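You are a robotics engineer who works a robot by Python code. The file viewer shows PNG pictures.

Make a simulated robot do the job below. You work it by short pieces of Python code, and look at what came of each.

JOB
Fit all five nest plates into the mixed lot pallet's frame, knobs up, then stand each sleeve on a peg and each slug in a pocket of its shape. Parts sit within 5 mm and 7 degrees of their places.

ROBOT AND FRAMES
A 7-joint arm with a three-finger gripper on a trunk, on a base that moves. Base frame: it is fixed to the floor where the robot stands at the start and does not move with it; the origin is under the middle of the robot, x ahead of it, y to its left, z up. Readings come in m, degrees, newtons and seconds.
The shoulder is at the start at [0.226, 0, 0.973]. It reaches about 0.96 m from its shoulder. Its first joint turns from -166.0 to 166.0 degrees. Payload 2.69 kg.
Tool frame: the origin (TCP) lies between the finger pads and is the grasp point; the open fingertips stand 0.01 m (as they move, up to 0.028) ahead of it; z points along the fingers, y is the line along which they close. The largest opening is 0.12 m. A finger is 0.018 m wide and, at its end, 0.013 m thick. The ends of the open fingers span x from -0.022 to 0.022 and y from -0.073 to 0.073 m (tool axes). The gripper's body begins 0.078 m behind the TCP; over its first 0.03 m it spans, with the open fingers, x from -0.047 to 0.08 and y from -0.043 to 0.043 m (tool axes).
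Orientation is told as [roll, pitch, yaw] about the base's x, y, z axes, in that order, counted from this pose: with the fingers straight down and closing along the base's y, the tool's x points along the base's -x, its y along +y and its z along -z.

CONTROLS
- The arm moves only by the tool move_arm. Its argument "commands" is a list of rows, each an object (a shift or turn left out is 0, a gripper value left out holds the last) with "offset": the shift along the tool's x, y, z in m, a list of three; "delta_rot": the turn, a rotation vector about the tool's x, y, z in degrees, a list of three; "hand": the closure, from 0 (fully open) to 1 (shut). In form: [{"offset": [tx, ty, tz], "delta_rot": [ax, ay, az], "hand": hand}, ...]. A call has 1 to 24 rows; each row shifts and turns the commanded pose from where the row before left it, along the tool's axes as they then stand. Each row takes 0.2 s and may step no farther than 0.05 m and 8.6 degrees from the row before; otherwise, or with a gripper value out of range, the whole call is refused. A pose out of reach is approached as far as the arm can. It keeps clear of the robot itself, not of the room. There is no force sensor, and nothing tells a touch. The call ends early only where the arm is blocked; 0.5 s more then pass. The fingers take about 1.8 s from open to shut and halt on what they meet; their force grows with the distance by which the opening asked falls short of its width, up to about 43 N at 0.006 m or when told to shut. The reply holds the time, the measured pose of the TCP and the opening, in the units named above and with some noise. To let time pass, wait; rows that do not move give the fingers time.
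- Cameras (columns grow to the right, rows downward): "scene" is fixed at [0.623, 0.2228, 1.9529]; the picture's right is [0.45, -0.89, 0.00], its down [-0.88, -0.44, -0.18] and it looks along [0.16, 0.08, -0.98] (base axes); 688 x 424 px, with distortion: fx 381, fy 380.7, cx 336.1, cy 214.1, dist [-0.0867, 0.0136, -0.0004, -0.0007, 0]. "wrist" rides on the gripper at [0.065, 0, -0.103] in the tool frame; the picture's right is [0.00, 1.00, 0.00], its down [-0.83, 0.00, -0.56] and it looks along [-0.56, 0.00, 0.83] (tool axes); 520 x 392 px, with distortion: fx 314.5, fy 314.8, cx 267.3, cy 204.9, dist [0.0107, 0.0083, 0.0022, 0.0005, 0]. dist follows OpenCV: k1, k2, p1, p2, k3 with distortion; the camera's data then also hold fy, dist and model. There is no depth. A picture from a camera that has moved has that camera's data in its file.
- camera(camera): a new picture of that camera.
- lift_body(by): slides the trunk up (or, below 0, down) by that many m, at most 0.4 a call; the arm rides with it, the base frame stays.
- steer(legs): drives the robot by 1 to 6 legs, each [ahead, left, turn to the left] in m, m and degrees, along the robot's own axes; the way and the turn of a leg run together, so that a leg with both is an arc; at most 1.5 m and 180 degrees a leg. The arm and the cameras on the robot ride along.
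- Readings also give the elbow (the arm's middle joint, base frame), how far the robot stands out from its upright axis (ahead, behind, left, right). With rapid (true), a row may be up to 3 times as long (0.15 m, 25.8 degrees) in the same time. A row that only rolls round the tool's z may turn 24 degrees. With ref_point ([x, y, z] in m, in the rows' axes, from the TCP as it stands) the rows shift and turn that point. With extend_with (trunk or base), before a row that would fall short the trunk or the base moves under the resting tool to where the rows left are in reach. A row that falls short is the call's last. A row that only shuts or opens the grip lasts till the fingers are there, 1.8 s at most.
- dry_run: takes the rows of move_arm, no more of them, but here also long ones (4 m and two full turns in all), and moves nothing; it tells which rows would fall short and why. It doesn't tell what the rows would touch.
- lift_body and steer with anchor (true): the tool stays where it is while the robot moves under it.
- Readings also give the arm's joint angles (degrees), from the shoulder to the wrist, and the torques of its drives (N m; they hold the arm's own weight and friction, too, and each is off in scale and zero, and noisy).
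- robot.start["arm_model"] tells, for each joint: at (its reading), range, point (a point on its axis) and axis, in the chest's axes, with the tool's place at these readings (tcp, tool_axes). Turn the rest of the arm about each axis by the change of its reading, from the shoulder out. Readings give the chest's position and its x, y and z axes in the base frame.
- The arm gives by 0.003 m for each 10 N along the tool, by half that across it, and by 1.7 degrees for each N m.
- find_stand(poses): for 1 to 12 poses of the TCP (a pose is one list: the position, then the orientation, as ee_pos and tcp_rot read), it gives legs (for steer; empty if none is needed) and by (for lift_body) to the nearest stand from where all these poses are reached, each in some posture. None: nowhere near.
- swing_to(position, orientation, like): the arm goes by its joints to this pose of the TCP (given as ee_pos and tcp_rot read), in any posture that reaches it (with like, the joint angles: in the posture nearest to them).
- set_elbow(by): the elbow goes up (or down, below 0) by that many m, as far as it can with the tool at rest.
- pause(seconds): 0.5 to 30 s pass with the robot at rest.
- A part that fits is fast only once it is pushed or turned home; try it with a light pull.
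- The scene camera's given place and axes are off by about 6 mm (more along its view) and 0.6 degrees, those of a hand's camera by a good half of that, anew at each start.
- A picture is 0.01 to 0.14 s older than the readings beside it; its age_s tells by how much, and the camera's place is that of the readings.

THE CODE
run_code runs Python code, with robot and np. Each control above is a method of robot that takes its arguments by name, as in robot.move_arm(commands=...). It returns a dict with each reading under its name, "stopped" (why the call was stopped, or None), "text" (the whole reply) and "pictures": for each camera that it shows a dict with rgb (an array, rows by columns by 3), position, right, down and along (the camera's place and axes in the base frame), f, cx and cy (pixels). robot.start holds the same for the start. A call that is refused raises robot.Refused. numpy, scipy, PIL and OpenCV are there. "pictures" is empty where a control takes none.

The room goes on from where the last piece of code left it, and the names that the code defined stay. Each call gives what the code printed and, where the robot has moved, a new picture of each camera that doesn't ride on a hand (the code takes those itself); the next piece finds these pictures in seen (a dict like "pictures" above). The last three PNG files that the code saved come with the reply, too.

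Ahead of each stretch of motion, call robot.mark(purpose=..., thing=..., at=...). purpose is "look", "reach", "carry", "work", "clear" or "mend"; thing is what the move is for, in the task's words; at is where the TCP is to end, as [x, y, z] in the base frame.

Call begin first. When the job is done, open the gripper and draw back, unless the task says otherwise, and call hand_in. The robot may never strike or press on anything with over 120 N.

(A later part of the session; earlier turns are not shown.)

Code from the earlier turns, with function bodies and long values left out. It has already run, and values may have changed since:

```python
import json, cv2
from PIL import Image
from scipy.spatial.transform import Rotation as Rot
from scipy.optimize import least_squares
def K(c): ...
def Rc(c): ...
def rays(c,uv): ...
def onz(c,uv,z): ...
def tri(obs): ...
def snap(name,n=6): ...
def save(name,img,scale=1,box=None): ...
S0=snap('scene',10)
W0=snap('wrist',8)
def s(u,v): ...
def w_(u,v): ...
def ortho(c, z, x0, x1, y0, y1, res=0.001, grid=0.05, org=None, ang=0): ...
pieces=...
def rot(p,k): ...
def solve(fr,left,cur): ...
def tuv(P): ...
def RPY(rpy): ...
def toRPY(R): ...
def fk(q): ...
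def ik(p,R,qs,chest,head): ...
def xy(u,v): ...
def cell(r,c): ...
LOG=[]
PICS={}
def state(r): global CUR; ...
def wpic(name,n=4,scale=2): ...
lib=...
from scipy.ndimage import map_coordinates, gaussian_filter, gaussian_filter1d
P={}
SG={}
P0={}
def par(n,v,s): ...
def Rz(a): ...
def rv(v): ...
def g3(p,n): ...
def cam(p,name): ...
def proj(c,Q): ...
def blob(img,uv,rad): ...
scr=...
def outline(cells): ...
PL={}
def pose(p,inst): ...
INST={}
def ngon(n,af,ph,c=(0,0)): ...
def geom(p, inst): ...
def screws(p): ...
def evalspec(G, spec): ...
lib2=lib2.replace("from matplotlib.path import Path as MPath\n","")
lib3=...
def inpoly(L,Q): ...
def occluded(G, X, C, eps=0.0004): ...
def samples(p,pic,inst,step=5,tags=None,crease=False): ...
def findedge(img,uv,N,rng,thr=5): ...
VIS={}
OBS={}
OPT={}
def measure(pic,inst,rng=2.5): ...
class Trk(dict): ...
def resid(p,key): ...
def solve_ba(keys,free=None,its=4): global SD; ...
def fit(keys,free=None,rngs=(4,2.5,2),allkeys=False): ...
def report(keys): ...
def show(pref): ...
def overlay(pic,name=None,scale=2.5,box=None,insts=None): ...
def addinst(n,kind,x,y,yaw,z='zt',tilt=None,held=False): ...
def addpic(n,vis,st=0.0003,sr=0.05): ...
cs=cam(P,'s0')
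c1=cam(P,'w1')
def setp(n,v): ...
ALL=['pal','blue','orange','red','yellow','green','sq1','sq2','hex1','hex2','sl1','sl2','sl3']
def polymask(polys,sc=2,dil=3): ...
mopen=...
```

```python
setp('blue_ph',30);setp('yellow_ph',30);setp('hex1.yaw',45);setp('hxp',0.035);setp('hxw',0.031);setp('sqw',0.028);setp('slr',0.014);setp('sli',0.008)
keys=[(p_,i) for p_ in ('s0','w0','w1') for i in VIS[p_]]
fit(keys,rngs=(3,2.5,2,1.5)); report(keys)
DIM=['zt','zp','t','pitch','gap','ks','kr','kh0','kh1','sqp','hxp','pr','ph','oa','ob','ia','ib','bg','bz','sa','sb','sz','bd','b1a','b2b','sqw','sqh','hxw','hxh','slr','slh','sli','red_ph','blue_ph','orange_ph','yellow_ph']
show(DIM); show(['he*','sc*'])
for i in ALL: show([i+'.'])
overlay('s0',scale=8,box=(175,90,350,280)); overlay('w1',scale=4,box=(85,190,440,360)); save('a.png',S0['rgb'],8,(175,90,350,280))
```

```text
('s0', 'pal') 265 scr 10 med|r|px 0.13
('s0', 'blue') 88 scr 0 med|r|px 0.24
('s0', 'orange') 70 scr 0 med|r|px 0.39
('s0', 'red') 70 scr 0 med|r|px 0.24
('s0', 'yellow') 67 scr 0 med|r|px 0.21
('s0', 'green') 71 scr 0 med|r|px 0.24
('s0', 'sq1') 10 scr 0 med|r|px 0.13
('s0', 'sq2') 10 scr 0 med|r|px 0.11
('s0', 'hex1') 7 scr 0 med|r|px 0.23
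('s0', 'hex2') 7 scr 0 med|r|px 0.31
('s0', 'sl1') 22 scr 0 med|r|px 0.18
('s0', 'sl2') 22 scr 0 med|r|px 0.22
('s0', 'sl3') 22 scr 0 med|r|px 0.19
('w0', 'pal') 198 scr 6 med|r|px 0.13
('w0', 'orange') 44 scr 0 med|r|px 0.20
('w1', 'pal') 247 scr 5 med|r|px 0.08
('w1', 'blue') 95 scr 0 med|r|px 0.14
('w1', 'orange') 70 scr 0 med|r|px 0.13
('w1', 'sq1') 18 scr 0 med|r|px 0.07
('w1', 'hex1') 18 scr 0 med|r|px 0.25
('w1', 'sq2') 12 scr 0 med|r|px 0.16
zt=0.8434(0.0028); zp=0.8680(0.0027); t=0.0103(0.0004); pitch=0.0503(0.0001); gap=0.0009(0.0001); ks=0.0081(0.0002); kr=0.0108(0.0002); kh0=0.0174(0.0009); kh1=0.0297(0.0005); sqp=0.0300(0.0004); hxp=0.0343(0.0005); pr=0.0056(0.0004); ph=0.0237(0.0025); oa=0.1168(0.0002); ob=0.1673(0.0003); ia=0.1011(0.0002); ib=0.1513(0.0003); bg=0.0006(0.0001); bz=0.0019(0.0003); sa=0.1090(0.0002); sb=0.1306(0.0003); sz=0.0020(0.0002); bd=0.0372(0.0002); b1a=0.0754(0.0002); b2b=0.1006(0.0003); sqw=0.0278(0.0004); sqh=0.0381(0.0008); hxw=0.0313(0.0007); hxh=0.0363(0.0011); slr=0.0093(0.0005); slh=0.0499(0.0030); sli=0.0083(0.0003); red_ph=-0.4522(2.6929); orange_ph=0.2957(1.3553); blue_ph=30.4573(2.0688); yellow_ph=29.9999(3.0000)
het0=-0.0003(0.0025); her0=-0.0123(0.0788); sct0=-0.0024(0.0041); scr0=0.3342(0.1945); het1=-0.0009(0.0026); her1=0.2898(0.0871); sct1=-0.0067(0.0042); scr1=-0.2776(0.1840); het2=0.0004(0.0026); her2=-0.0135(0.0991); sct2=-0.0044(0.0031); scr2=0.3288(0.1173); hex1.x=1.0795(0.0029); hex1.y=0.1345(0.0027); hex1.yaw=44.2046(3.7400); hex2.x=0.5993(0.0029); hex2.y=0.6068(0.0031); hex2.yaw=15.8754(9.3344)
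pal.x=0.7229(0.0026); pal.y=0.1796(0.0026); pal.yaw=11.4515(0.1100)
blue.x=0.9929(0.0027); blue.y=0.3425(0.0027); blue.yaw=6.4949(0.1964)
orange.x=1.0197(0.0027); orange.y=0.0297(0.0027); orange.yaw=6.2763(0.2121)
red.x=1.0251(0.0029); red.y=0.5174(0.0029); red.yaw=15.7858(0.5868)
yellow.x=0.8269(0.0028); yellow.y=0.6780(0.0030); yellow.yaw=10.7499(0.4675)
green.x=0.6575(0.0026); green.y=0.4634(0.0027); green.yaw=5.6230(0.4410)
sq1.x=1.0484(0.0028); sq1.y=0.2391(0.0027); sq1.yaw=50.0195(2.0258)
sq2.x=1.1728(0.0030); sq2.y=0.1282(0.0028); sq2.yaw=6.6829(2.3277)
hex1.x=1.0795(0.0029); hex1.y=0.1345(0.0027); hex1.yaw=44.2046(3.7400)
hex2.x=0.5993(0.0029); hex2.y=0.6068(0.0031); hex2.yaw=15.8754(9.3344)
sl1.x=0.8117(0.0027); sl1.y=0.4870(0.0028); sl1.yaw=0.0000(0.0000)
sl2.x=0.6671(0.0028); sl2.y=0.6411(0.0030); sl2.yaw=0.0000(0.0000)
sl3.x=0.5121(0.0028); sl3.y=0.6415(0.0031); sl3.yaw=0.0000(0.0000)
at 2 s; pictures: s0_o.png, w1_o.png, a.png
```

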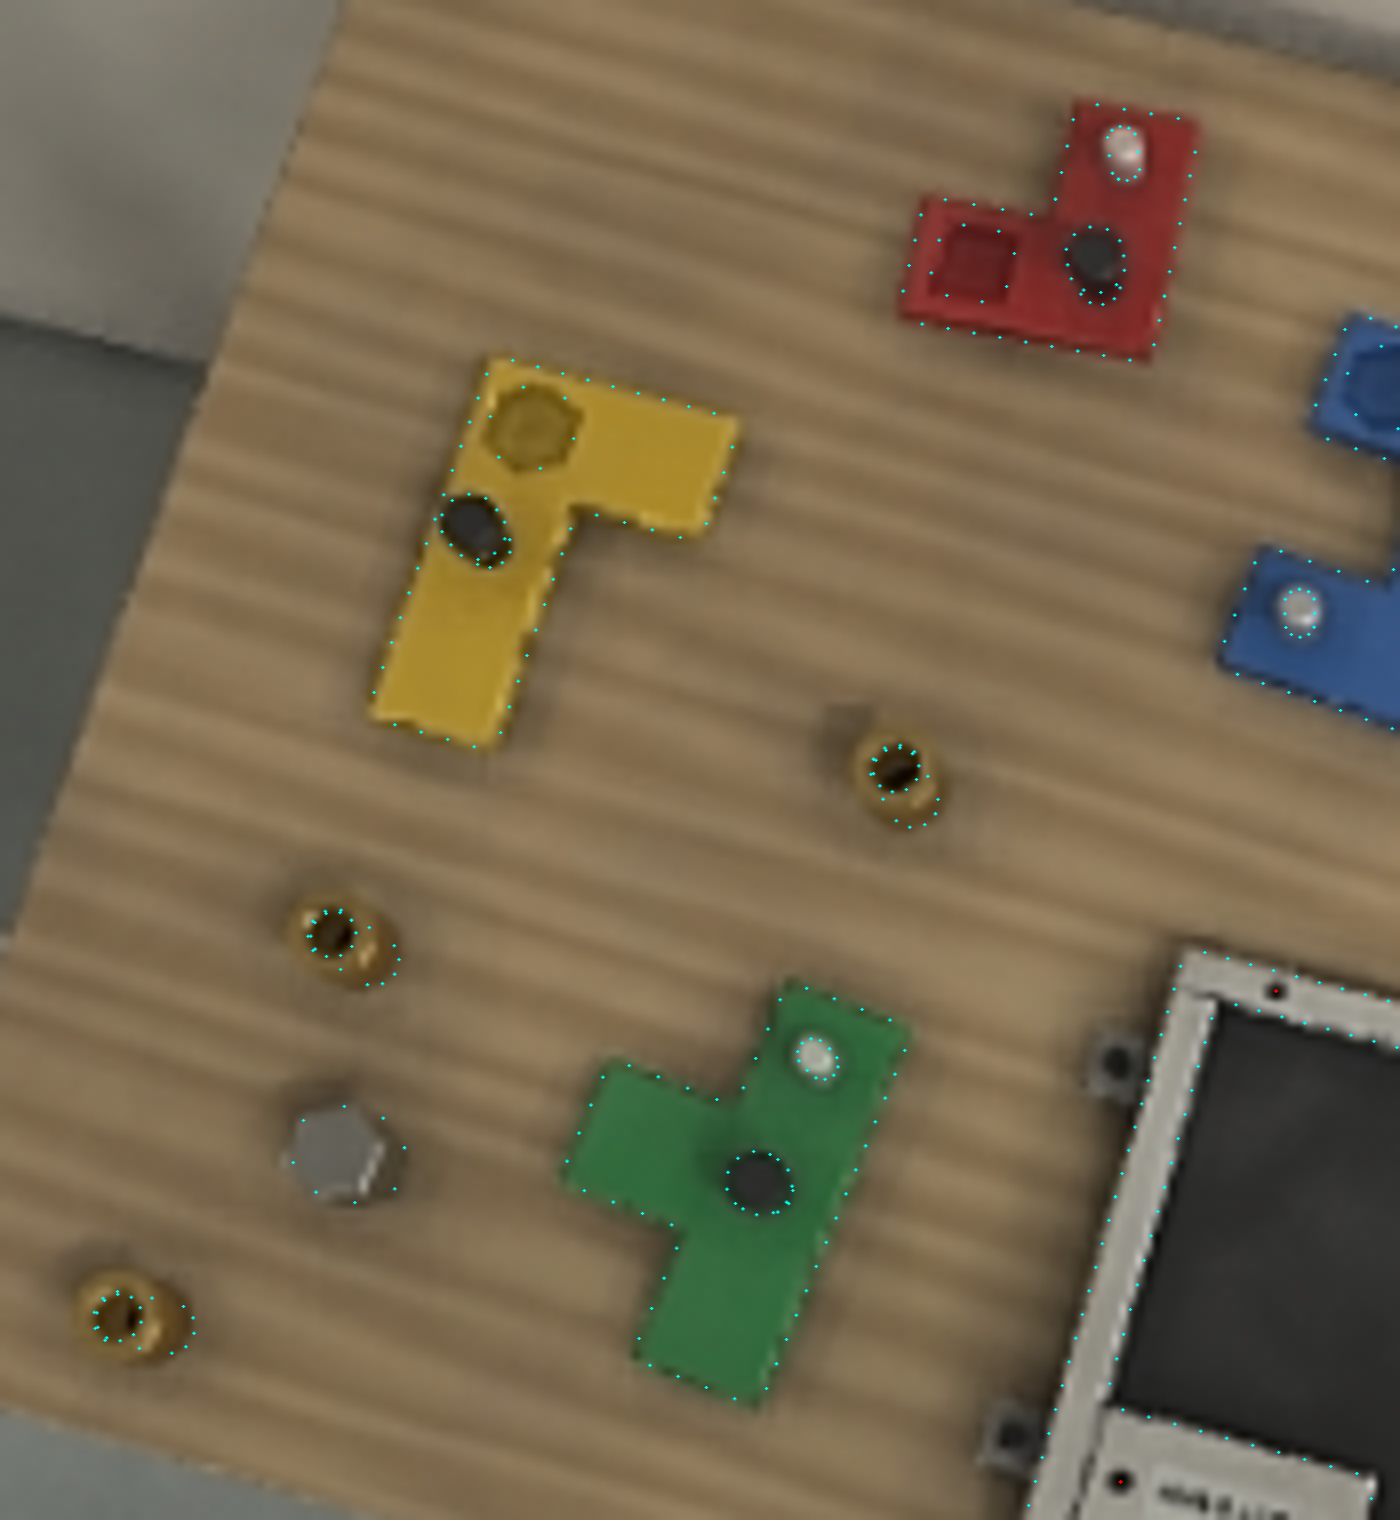

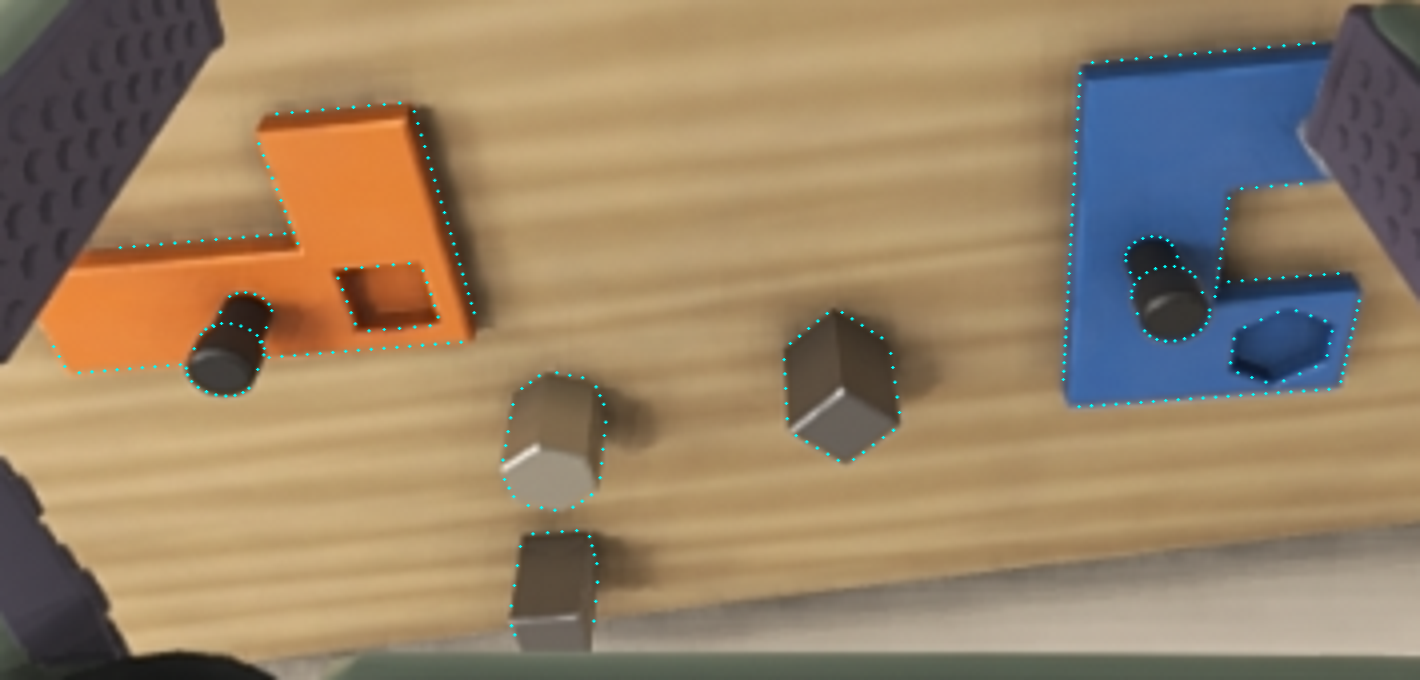

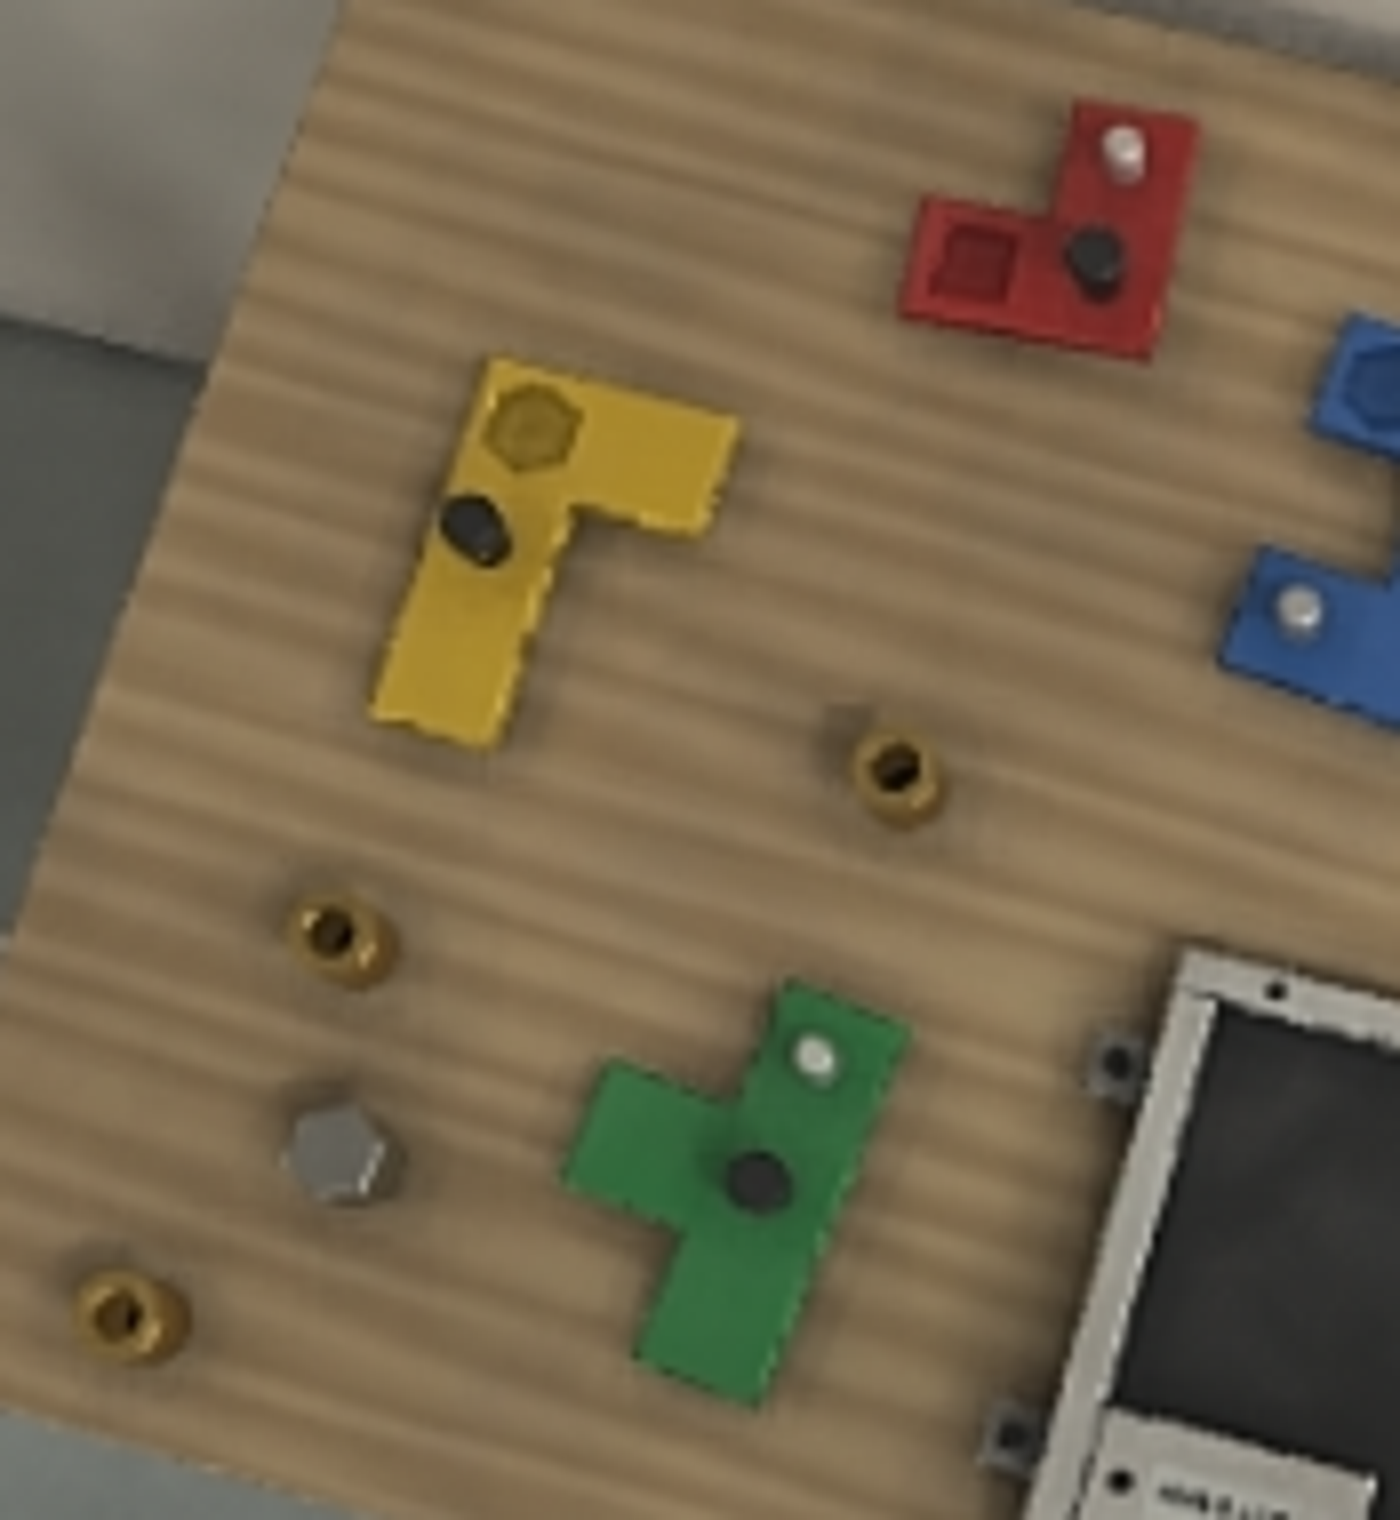

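```python
lib4=r'''
def blend(W,rad):
    # W: waypoints (pos3,rpy3,hand); corners rounded
    W=[np.array(w,float) for w in W]; out=[W[0]]
    for i in range(1,len(W)-1):
        a,b,c=W[i-1],W[i],W[i+1]; la=np.linalg.norm((b-a)[:3]); lc=np.linalg.norm((c-b)[:3])
        r=rad[i-1] if np.ndim(rad) else rad
        fa=min(r/max(la,1e-9),0.5 if i>1 else 0.7); fc=min(r/max(lc,1e-9),0.5 if i<len(W)-2 else 0.7)
        s,e=b+(a-b)*fa,b+(c-b)*fc
        out+=list(np.linspace(out[-1],s,30)[1:])
        out+=[(1-t)**2*s+2*t*(1-t)*b+t*t*e for t in np.linspace(0,1,30)[1:]]
    out+=list(np.linspace(out[-1],W[-1],30)[1:])
    return np.array(out)
def plan(W,rad=0.04,v=0.04,w=8.2,ramp=(2,3),start=None,wz=None):
    D=blend([CMD if start is None else start]+W,rad)
    Rs=Rot.from_euler('xyz',D[:,3:6],degrees=True); da=np.degrees((Rs[:-1].inv()*Rs[1:]).magnitude())
    cost=np.maximum(np.linalg.norm(np.diff(D[:,:3],axis=0),axis=1)/v,da/w)+1e-9
    s=np.r_[0,np.cumsum(cost)]
    for N in range(1,200):
        k=np.arange(N); sp=np.minimum(1,np.minimum((k+0.7)/ramp[0],(N-k-0.4)/ramp[1]))
        if sp.sum()>=s[-1]: break
    ss=np.cumsum(sp)/sp.sum()*s[-1]
    return np.array([np.interp(ss,s,D[:,j]) for j in range(7)]).T
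def torows(T,start=None):
    rows=[]; a=CMD if start is None else start
    for b in T:
        Ra,Rb=RPY(a[3:6]),RPY(b[3:6])
        dr=np.degrees(Rot.from_matrix(Ra.T@Rb).as_rotvec()); dr[np.abs(dr)<1e-7]=0
        rows.append({'offset':[float(x) for x in Ra.T@(b[:3]-a[:3])],'delta_rot':[float(x) for x in dr],'hand':float(np.clip(b[6],0,1))}); a=b
    return rows
def run(T,check=True):
    global CMD
    T=np.array(T)
    if check:
        d=robot.dry_run(commands=torows(T[np.unique(np.round(np.linspace(0,len(T)-1,min(len(T),24))).astype(int))]))
        if VERB or 'short' in d['text'] and 'no row' not in d['text'].lower(): print('dry:',d['text'])
        if OKTXT is not None and d['text']!=OKTXT and not d['text'].startswith(OKTXT): raise Exception('dry run: '+d['text'])
    for i in range(0,len(T),24):
        r=robot.move_arm(commands=torows(T[i:i+24])); CMD=T[i:i+24][-1].copy()
        if r['stopped']: state(r); print(r['text']); raise Exception('stopped')
    state(r); LOG.append((CMD.copy(),r))
    e=np.array(r['ee_pos'])-CMD[:3]; er=np.degrees(Rot.from_matrix(RPY(r['tcp_rot'])@RPY(CMD[3:6]).T).as_rotvec())
    print('  rows',len(T),'meas-cmd mm',np.round(e*1000,1),'deg',np.round(er,2),'tq',r['joint torques'])
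    return r
def H(w): return 1-w/0.12
def WP(p,yaw,hand,roll=0,pitch=0): return np.r_[p,roll,pitch,yaw,hand]
def wpic(name,n=4,scale=2,sv=True):
    c=snap('wrist',n); c['ee']=np.array(CUR['ee_pos']); c['rpy']=np.array(CUR['tcp_rot']); c['w']=CUR['grip_width']; c['cmd']=CMD.copy(); PICS[name]=c
    if sv: save(name+'.png',c['rgb'],scale)
    return c
'''
exec(lib4); VERB=True; OKTXT=None
setp('slr',0.014);setp('slh',0.035)
CMD=np.array([0.7643,0.1973,1.0747,0,0,0,0.])
T=plan([WP([0.95,0.315,1.02],5,H(0.06)),WP([P['blue.x'],P['blue.y'],0.945],6.5,H(0.05))],rad=0.08)
print(np.round(T,3))
print(robot.dry_run(commands=torows(T))['text'])
```

```text
[[0.776 0.205 1.071 0.    0.    0.308 0.031]
 [0.804 0.222 1.063 0.    0.    1.056 0.106]
 [0.836 0.243 1.054 0.    0.    1.936 0.194]
 [0.869 0.264 1.044 0.    0.    2.816 0.282]
 [0.901 0.284 1.034 0.    0.    3.696 0.369]
 [0.932 0.304 1.018 0.    0.    4.565 0.449]
 [0.96  0.321 0.995 0.    0.    5.386 0.515]
 [0.979 0.334 0.969 0.    0.    6.016 0.556]
 [0.989 0.34  0.952 0.    0.    6.368 0.576]
 [0.993 0.343 0.945 0.    0.    6.5   0.583]]
every row is in reach
at 2 s; pictures: scene
```

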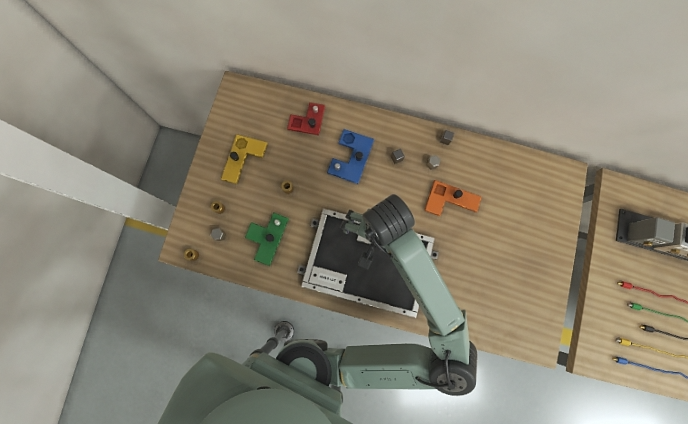

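```python
VERB=False; OKTXT='every row is in reach'
robot.mark(purpose='reach',thing='blue nest plate',at=[0.993,0.3425,0.887])
run(T); c=wpic('w2'); print(c['position'],c['right'],c['along'],CUR['chest position'],CUR['chest axes'])
```

```text
t 4.9 pos [0.9937, 0.3428, 0.9441] rot [0.1, -0.2, 6.3] w 0.0501 q [24.5, 107.5, -81.0, 71.0, -76.0, 103.6, -136.7] stopped None
  rows 10 meas-cmd mm [ 0.8  0.3 -0.9] deg [ 0.12 -0.19 -0.2 ] tq [-0.03, 26.77, 7.37, 0.2, -0.08, 0.07, -0.01]
[0.9302 0.3347 1.0465] [-0.1151  0.9933  0.002 ] [ 0.5535  0.0658 -0.8303] [0.3157, 0.2106, 0.9711] [[1.0, 0.0001, -0.0001], [-0.0001, 1.0, 0.0], [0.0001, 0.0, 1.0]]
at 5 s; pictures: scene, w2.png
```

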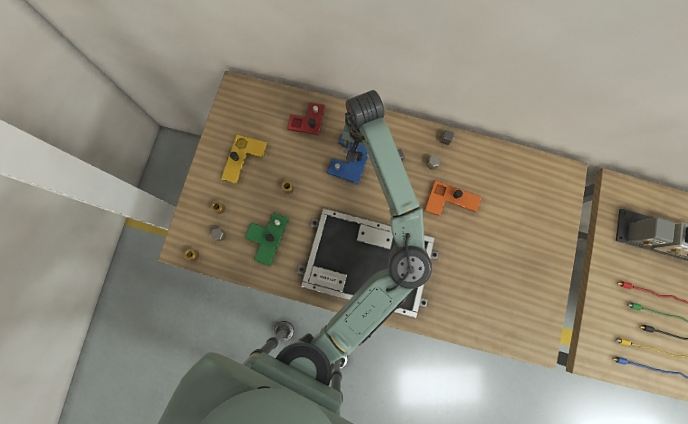

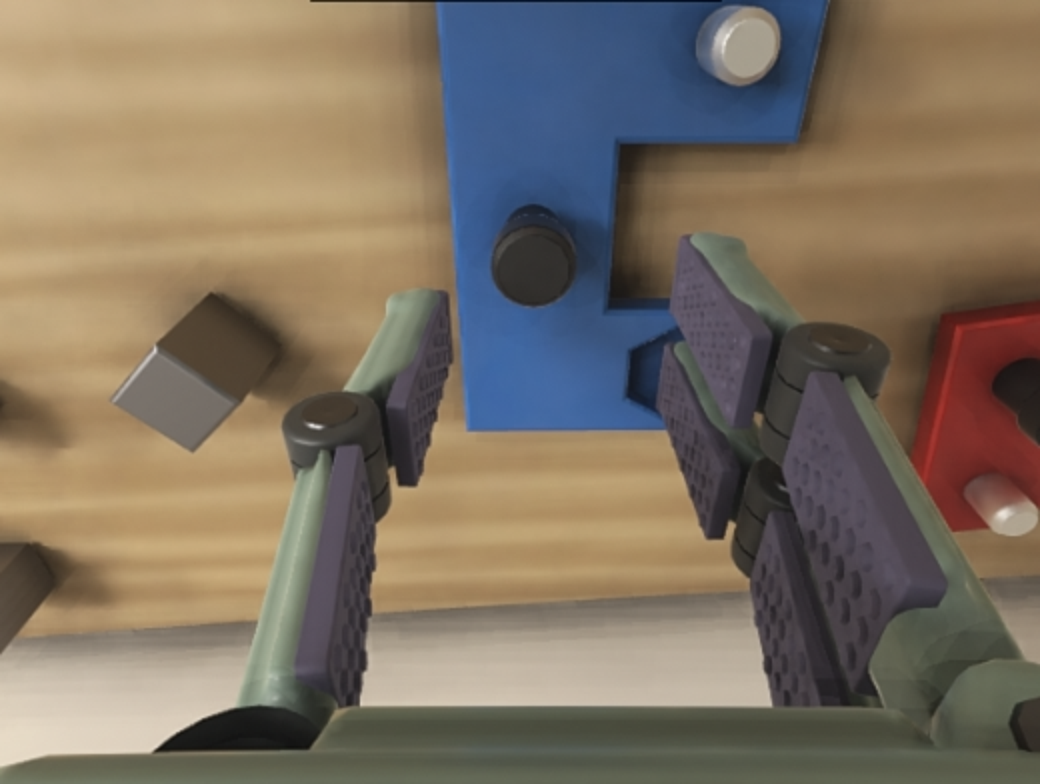

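```python
for n in ('w0','w1','w2'):
    c=PICS[n]; Rt=RPY(c['rpy']); print(n,np.round(Rt.T@(c['position']-c['ee']),4),np.round(Rt.T@Rc(c),4).T.tolist())
def grid_img(img,box,scale,name,step=10):
    im=np.array(Image.fromarray(np.clip(img,0,255).astype(np.uint8)).crop(box).resize((int((box[2]-box[0])*scale),int((box[3]-box[1])*scale)),Image.BICUBIC))
    Image.fromarray(im).save(name); return im
a=grid_img(PICS['w1']['rgb'],(50,150,150,290),6,'a.png'); b=grid_img(PICS['w1']['rgb'],(400,120,520,260),6,'a.png')
Image.fromarray(np.hstack([a,b])).save('a.png')
grid_img(PICS['w2']['rgb'],(180,105,400,280),6,'b.png');
```

```text
w0 [ 0.0647 -0.0024 -0.1016] [[0.0031, 1.0, 0.0014], [-0.8318, 0.0034, -0.5551], [-0.5551, 0.0005, 0.8318]]
w1 [ 0.0633 -0.0009 -0.1009] [[0.0044, 1.0, 0.0019], [-0.8322, 0.0047, -0.5545], [-0.5545, 0.0009, 0.8322]]
w2 [ 0.0636 -0.0009 -0.1026] [[0.0054, 1.0, -0.0003], [-0.8322, 0.0043, -0.5545], [-0.5545, 0.0032, 0.8322]]
at 5 s; pictures: a.png, b.png
```

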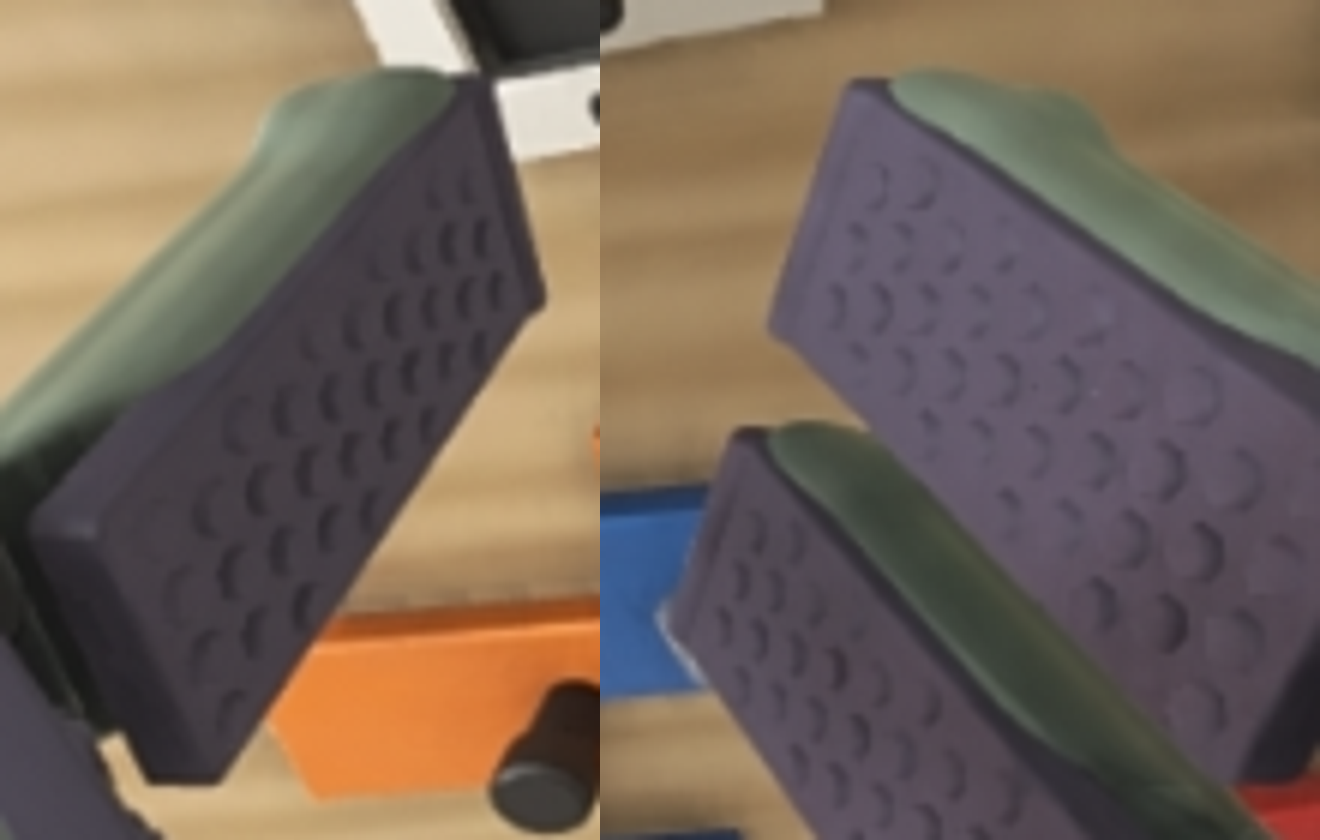

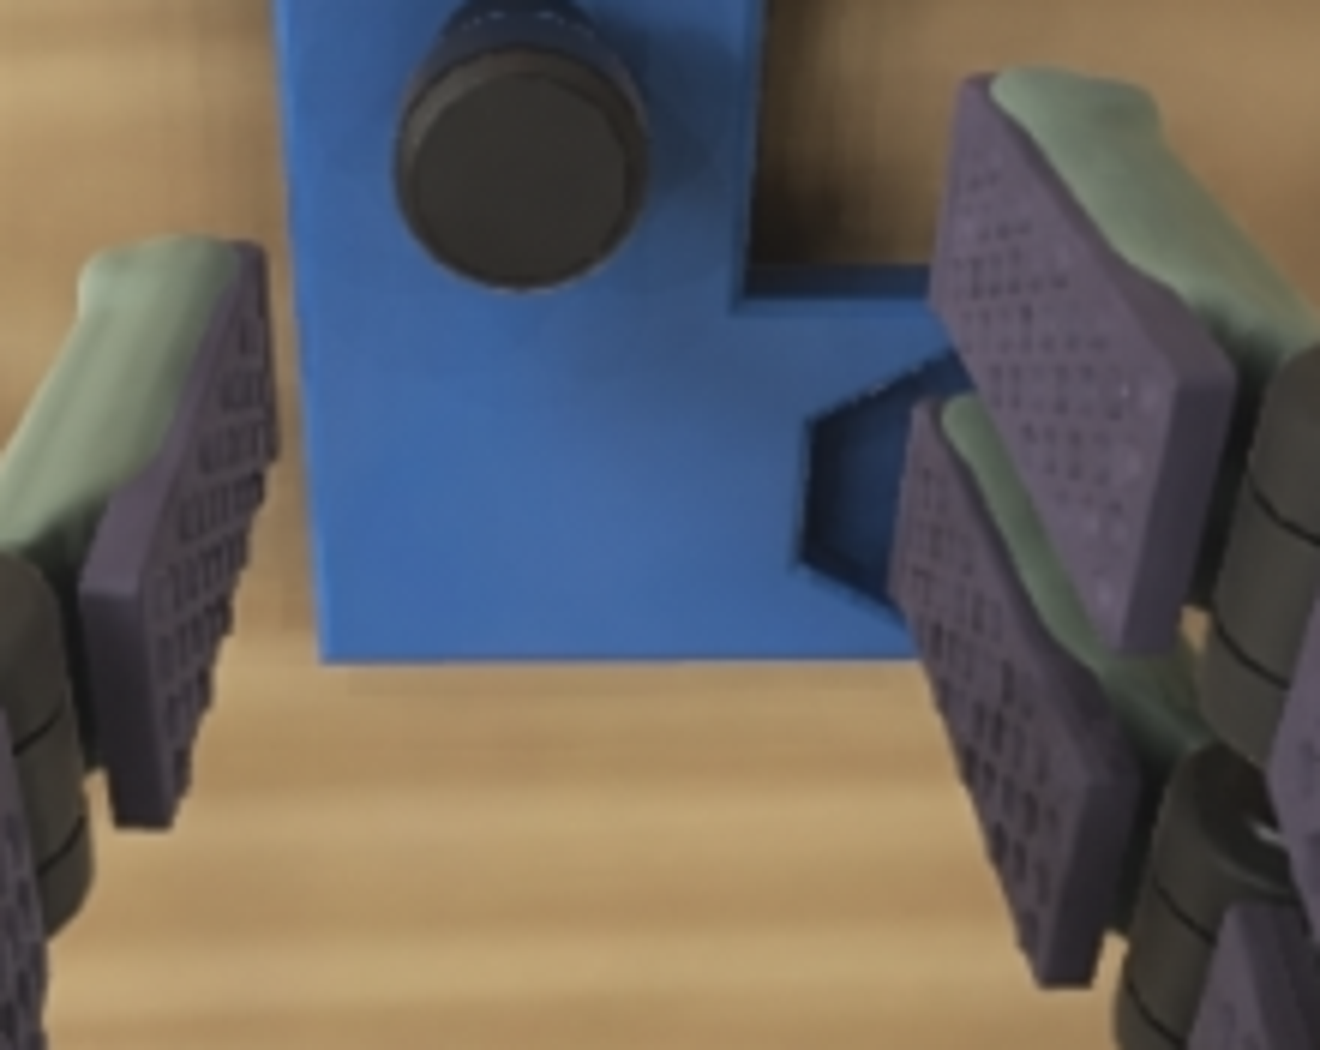

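```python
CTp=np.array([0.0645,-0.0013,-0.102]); M=np.array([[0.0045,1,0.001],[-0.832,0.0043,-0.5547],[-0.5547,0.0015,0.832]]).T; U,_,Vt=np.linalg.svd(M); CTR=U@Vt
def px(box,sc,pts,dx=0): return [(box[0]+(u-dx+.5)/sc-.5,box[1]+(v+.5)/sc-.5) for u,v in pts]
fo=px((50,150),6,[(490,76),(547,303)])+px((400,120),6,[(848,80),(768,328),(733,430),(672,630)],600)
fh=px((180,105),6,[(264,243),(278,458),(960,77),(930,305),(912,402),(890,590)])
def tips(w,z,e=0): return np.array([[.009-e,-w/2,z],[-.009+e,-w/2,z],[.022-e,w/2,z],[.004+e,w/2,z],[-.004-e,w/2,z],[-.022+e,w/2,z]])
def toolcam(t,r):
    c={k:W0[k] for k in ('f','fy','cx','cy','dist')}; c['position']=CTp+CTR@t; c['_R']=CTR@rv(r); c['right'],c['down'],c['along']=c['_R'].T; return c
def f(x):
    c=toolcam(x[:3],x[3:6])
    return np.r_[(proj(c,tips(0.12+x[8],x[9],x[7]))-fo).ravel()/0.7,(proj(c,tips(0.05+x[8],x[6],x[7]))-fh).ravel()/0.7,(x[3:6]-g3(P,'her'))/0.1,x[:3]/0.005,(x[9]-0.01)/0.0005,x[8]/0.001]
r=least_squares(f,np.r_[0,0,0,g3(P,'her'),0.025,0,0,0.01],x_scale=[.001]*3+[.1]*3+[.001]*4); print(np.round(r.x,4)); print(np.round(r.fun,1)); print(np.sqrt(np.diag(np.linalg.inv(r.jac.T@r.jac))))
fx=r.x
```

```text
[-5.100e-03  9.000e-04 -2.400e-03 -9.400e-03  2.807e-01  3.240e-02
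  2.760e-02  1.000e-04  3.000e-04  1.000e-02]
[-0.2  0.2 -0.1 -0.4  0.3 -0.3 -0.2  0.1  0.2  0.2 -0.8  0.3  0.   0.4
  0.4 -1.1 -0.  -0.1 -0.4  0.4  0.8  0.1 -0.1  0.4  0.  -0.1  0.5 -1.
  0.2 -0.5  0.1  0.3]
[0.00028367 0.00038002 0.00068431 0.09904813 0.09838597 0.07362351
 0.00064714 0.00010498 0.00041816 0.00049754]
at 5 s; pictures: none, as the robot has not moved
```

```python
for i,s_ in enumerate((0.0005,0.0007,0.0009)): par('het%d'%i,fx[i],s_)
def ztip(w): return 0.028-0.048+np.sqrt(0.048**2-(w/2-0.0225)**2)
def gmask(w,dil=2):
    c=toolcam(g3(P,'het'),g3(P,'her')); m=np.zeros((392,520),np.uint8); zt_=ztip(w)
    for xc,sg in((0,-1),(0.013,1),(-0.013,1)):
        def box(x,ys,zs): return [(xc+a,sg*b,c_) for a in(-x,x) for b in ys for c_ in zs]
        for pts in (box(0.0092,(w/2-.0003,w/2+.0135),(zt_,zt_-0.034)),box(0.011,(w/2+.001,w/2+.019),(zt_-0.030,zt_-0.046)),box(0.01,(w/2,w/2+.018),(zt_-0.04,))+box(0.01,(0.021,0.042),(-0.068,))):
            cv2.fillConvexPoly(m,cv2.convexHull(np.round(proj(c,pts)).astype(np.int32)),1)
    m[352:]=1; m[:2,150:365]=1
    return cv2.dilate(m,np.ones((2*dil+1,2*dil+1),np.uint8))>0
PICS['w2']['mask']=gmask(0.05)
addpic('w2',['blue','sq1','red'])
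for n in ('s0',):
    for i in ('sl1','sl2','sl3'): OPT[(n,i)]=dict(tags=['bore'])
solve_ba(list(OBS),its=4)
keys=[('w2',i) for i in VIS['w2']]+[(n,i) for n in('s0',) for i in('sl1','sl2','sl3')]
setp('pr',0.0075); SG['slh']=0.0005
fit(keys,rngs=(5,3,2),allkeys=True); report(keys)
show(DIM); show(['her*','het*','w2.','pal.','blue.','red.'])
overlay('w2')
im=PICS['w2']['rgb'].copy(); im[PICS['w2']['mask']]*=[1.5,.8,.8]; save('a.png',im,1.5)
```

```text
('w2', 'blue') 174 scr 0 med|r|px 0.13
('w2', 'sq1') 28 scr 0 med|r|px 0.26
('w2', 'red') 22 scr 0 med|r|px 0.20
('s0', 'sl1') 10 scr 0 med|r|px 0.10
('s0', 'sl2') 10 scr 0 med|r|px 0.15
('s0', 'sl3') 10 scr 0 med|r|px 0.10
zt=0.8490(0.0009); zp=0.8725(0.0009); t=0.0099(0.0002); pitch=0.0501(0.0001); gap=0.0006(0.0001); ks=0.0084(0.0001); kr=0.0112(0.0001); kh0=0.0185(0.0005); kh1=0.0289(0.0003); sqp=0.0299(0.0004); hxp=0.0335(0.0003); pr=0.0078(0.0001); ph=0.0186(0.0006); oa=0.1166(0.0001); ob=0.1669(0.0002); ia=0.1009(0.0001); ib=0.1508(0.0002); bg=0.0006(0.0001); bz=0.0020(0.0003); sa=0.1088(0.0002); sb=0.1303(0.0002); sz=0.0020(0.0002); bd=0.0371(0.0002); b1a=0.0753(0.0002); b2b=0.1003(0.0003); sqw=0.0277(0.0002); sqh=0.0381(0.0004); hxw=0.0312(0.0007); hxh=0.0361(0.0011); slr=0.0140(0.0040); slh=0.0350(0.0005); sli=0.0084(0.0003); red_ph=-0.4433(2.6977); orange_ph=0.3371(1.3518); blue_ph=30.6548(1.2215); yellow_ph=30.0005(3.0000)
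het0=-0.0050(0.0005); her0=-0.1338(0.0585); het1=0.0008(0.0007); her1=0.3258(0.0626); het2=-0.0023(0.0009); her2=-0.0213(0.0649); pal.x=0.7230(0.0008); pal.y=0.1749(0.0006); pal.yaw=11.4932(0.0649); blue.x=0.9921(0.0009); blue.y=0.3375(0.0006); blue.yaw=6.5416(0.0984); red.x=1.0242(0.0009); red.y=0.5122(0.0008); red.yaw=16.0265(0.3217); w2.t0=0.0001(0.0003); w2.r0=0.0073(0.0459); w2.t1=-0.0000(0.0003); w2.r1=0.0033(0.0452); w2.t2=-0.0004(0.0003); w2.r2=-0.0235(0.0455)
at 5 s; pictures: w2_o.png, a.png
```

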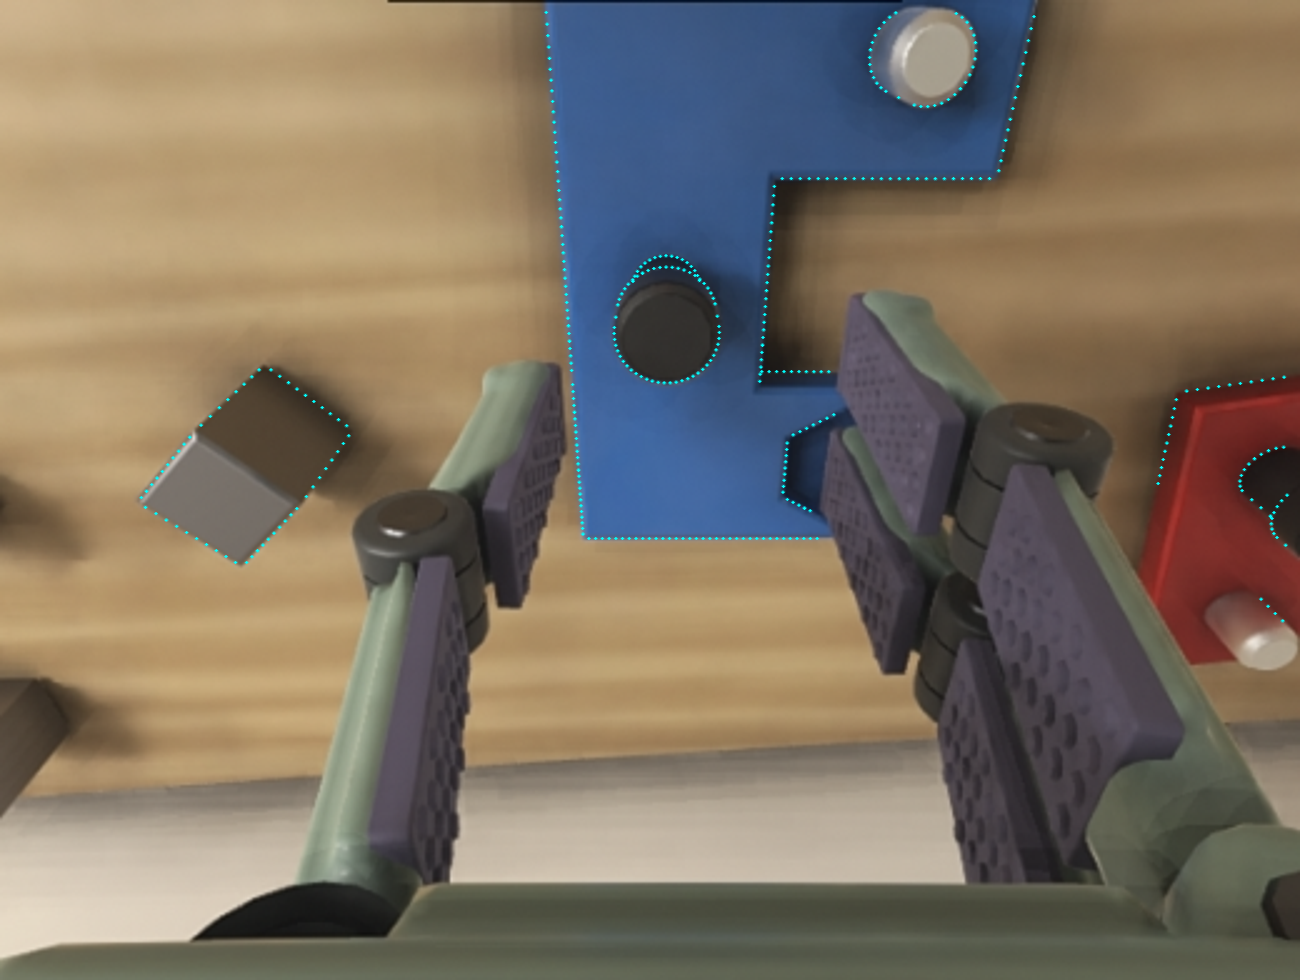

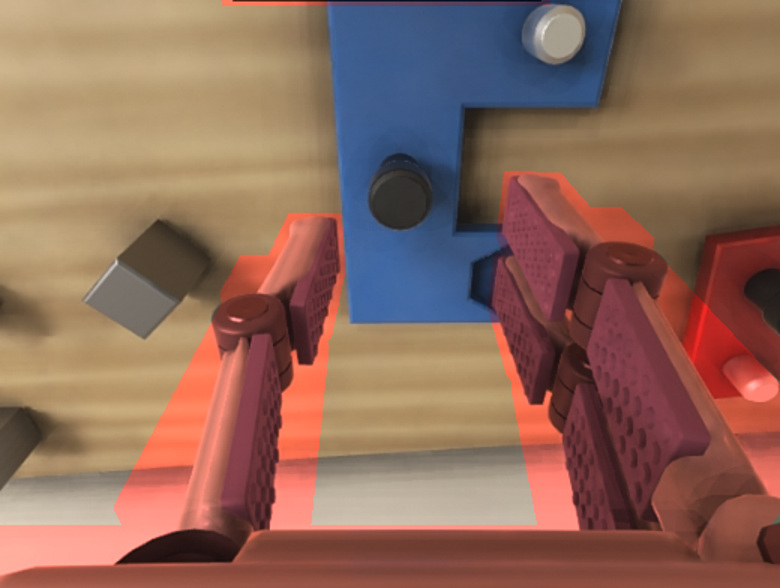

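```python
def tcp_of(pic):
    c=PICS[pic]; R=Rc(c); t=np.array(c['position'],float)
    if pic+'.t0' in P: t=t+g3(P,pic+'.t'); R=rv(g3(P,pic+'.r'))@R
    Rt=R@CTR.T
    return t-Rt@CTp,Rt
def bias(pic):
    p_,R_=tcp_of(pic); cm=PICS[pic]['cmd']
    return p_-cm[:3],np.degrees(Rot.from_matrix(R_@RPY(cm[3:6]).T).as_rotvec())
print(bias('w2'))
b,br=bias('w2')
g=np.array([P['blue.x'],P['blue.y'],P['zt']+0.042])-b
print(g)
run(plan([WP(g+[0,0,0.025],6.5,H(0.045)),WP(g,6.5,H(0.04))],rad=0.01,v=0.02))
c=CMD.copy(); c[6]=H(0.008); run([c],check=False)
c=wpic('w3'); print(bias('w3'))
```

```text
(array([ 0.00159927,  0.00094936, -0.0006473 ]), array([ 0.2039635 , -0.15956118, -0.17045446]))
[0.99047453 0.33651022 0.89161556]
t 6.3 pos [0.9903, 0.3359, 0.8908] rot [0.1, -0.2, 6.3] w 0.0402 q [27.3, 103.4, -83.2, 77.0, -78.3, 99.3, -134.9] stopped None
  rows 5 meas-cmd mm [-0.2 -0.6 -0.8] deg [ 0.12 -0.19 -0.2 ] tq [-0.35, 26.49, 7.49, 0.53, -0.06, 0.06, 0.01]
t 7.5 pos [0.9904, 0.3358, 0.8906] rot [0.0, -0.2, 6.3] w 0.0208 q [27.3, 103.4, -83.2, 77.0, -78.3, 99.3, -134.8] stopped None
  rows 1 meas-cmd mm [-0.1 -0.7 -1. ] deg [ 0.02 -0.2  -0.2 ] tq [-0.84, 26.58, 7.47, 0.25, 0.07, 0.27, -0.06]
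(array([ 0.0003313 ,  0.00229949, -0.00025434]), array([ 0.08480047, -0.1328552 , -0.20959439]))
at 8 s; pictures: scene, w3.png
```

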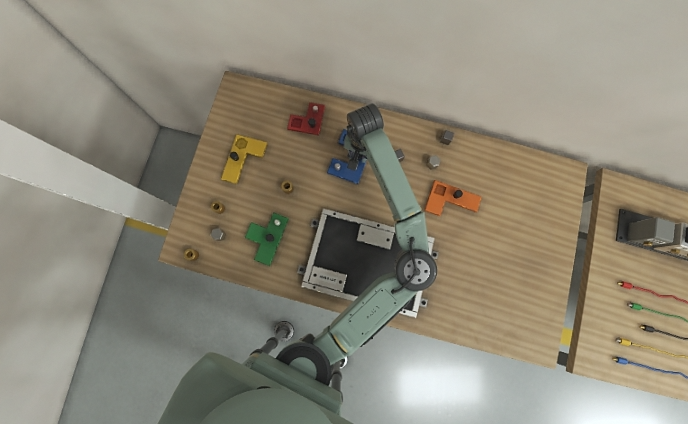

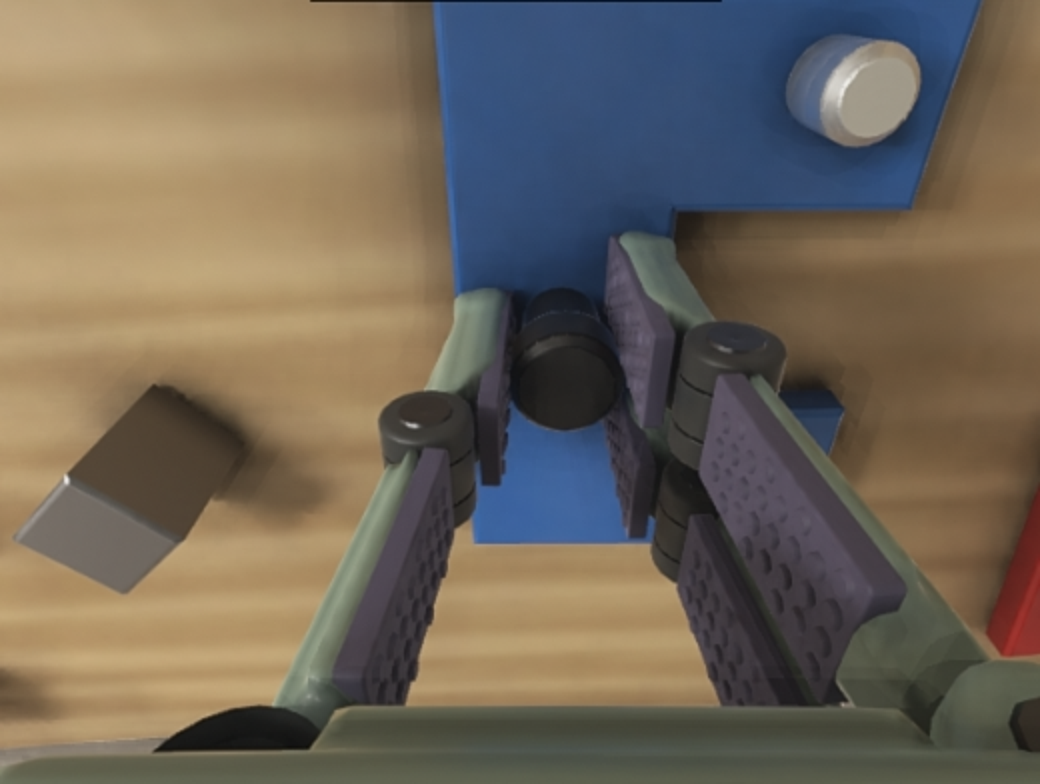

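```python
print(PICS['w3']['sd'],PICS['w3']['position'])
for cm,r in LOG:
    p_,R_,_=fk(np.array(r['joint angles'])); A=np.array(r['chest axes']).T
    print(np.round(cm[:3],4),r['ee_pos'],np.round(A@p_+r['chest position'],4),np.round(p_,4),r['chest position'],r['robot x, y, heading'])
for i in range(3):
    r=robot.camera(camera='wrist'); c=r['pictures']['wrist']; print(c['position'],c['right'],c['along'],[k for k in r])
PICS['w3']['mask']=gmask(0.021)
addinst('blue_h','blue',P['blue.x'],P['blue.y'],P['blue.yaw'],z=P['zt'],tilt=2,held=True)
addpic('w3',['blue_h','sq1','red'],st=0.003,sr=0.03)
keys=[('w3',i) for i in VIS['w3']]
fit(keys,free=lambda n:n.startswith(('w3.','blue_h.')),rngs=(8,5,3,2)); report(keys); show(['w3.','blue_h.']); print(bias('w3'),tcp_of('w3')[0]); overlay('w3')
```

```text
[0. 0. 0.] [0.9266 0.3303 0.9932]
[0.9929 0.3425 0.945 ] [0.9937, 0.3428, 0.9441] [0.9931 0.3438 0.9435] [ 0.6774  0.1331 -0.0275] [0.3157, 0.2106, 0.9711] [0.1885, 0.2077, 0.0]
[0.9905 0.3365 0.8916] [0.9903, 0.3359, 0.8908] [0.9899 0.3375 0.8894] [ 0.6743  0.1269 -0.0817] [0.3156, 0.2106, 0.9711] [0.1885, 0.2077, 0.0]
[0.9905 0.3365 0.8916] [0.9904, 0.3358, 0.8906] [0.9899 0.3375 0.8894] [ 0.6743  0.1269 -0.0817] [0.3156, 0.2106, 0.9711] [0.1885, 0.2077, 0.0]
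[0.9266 0.3303 0.9932] [-1.140e-01  9.935e-01  1.000e-04] [ 0.5531  0.0636 -0.8306] ['stopped', 'text', 'taken', 'pictures']
[0.9266 0.3303 0.9932] [-1.140e-01  9.935e-01  1.000e-04] [ 0.5531  0.0636 -0.8306] ['stopped', 'text', 'taken', 'pictures']
[0.9266 0.3303 0.9932] [-1.140e-01  9.935e-01  1.000e-04] [ 0.5531  0.0636 -0.8306] ['stopped', 'text', 'taken', 'pictures']
('w3', 'blue_h') 139 scr 0 med|r|px 0.18
('w3', 'sq1') 39 scr 0 med|r|px 0.22
('w3', 'red') 0 scr 0 med|r|px -1.00
blue_h.x=0.9928(0.0004); blue_h.y=0.3370(0.0003); blue_h.yaw=6.5318(0.0931); blue_h.z=0.8482(0.0004); blue_h.rx=-0.8173(0.1594); blue_h.ry=-0.0296(0.0798); w3.t0=0.0018(0.0004); w3.r0=-0.0015(0.0299); w3.t1=-0.0022(0.0003); w3.r1=0.0011(0.0299); w3.t2=-0.0016(0.0003); w3.r2=0.0023(0.0299)
(array([ 2.17861743e-03,  8.91344769e-05, -1.88234511e-03]), array([ 0.08332057, -0.13177845, -0.20728686])) [0.99265315 0.33659936 0.88973322]
at 8 s; pictures: w3_o.png
```

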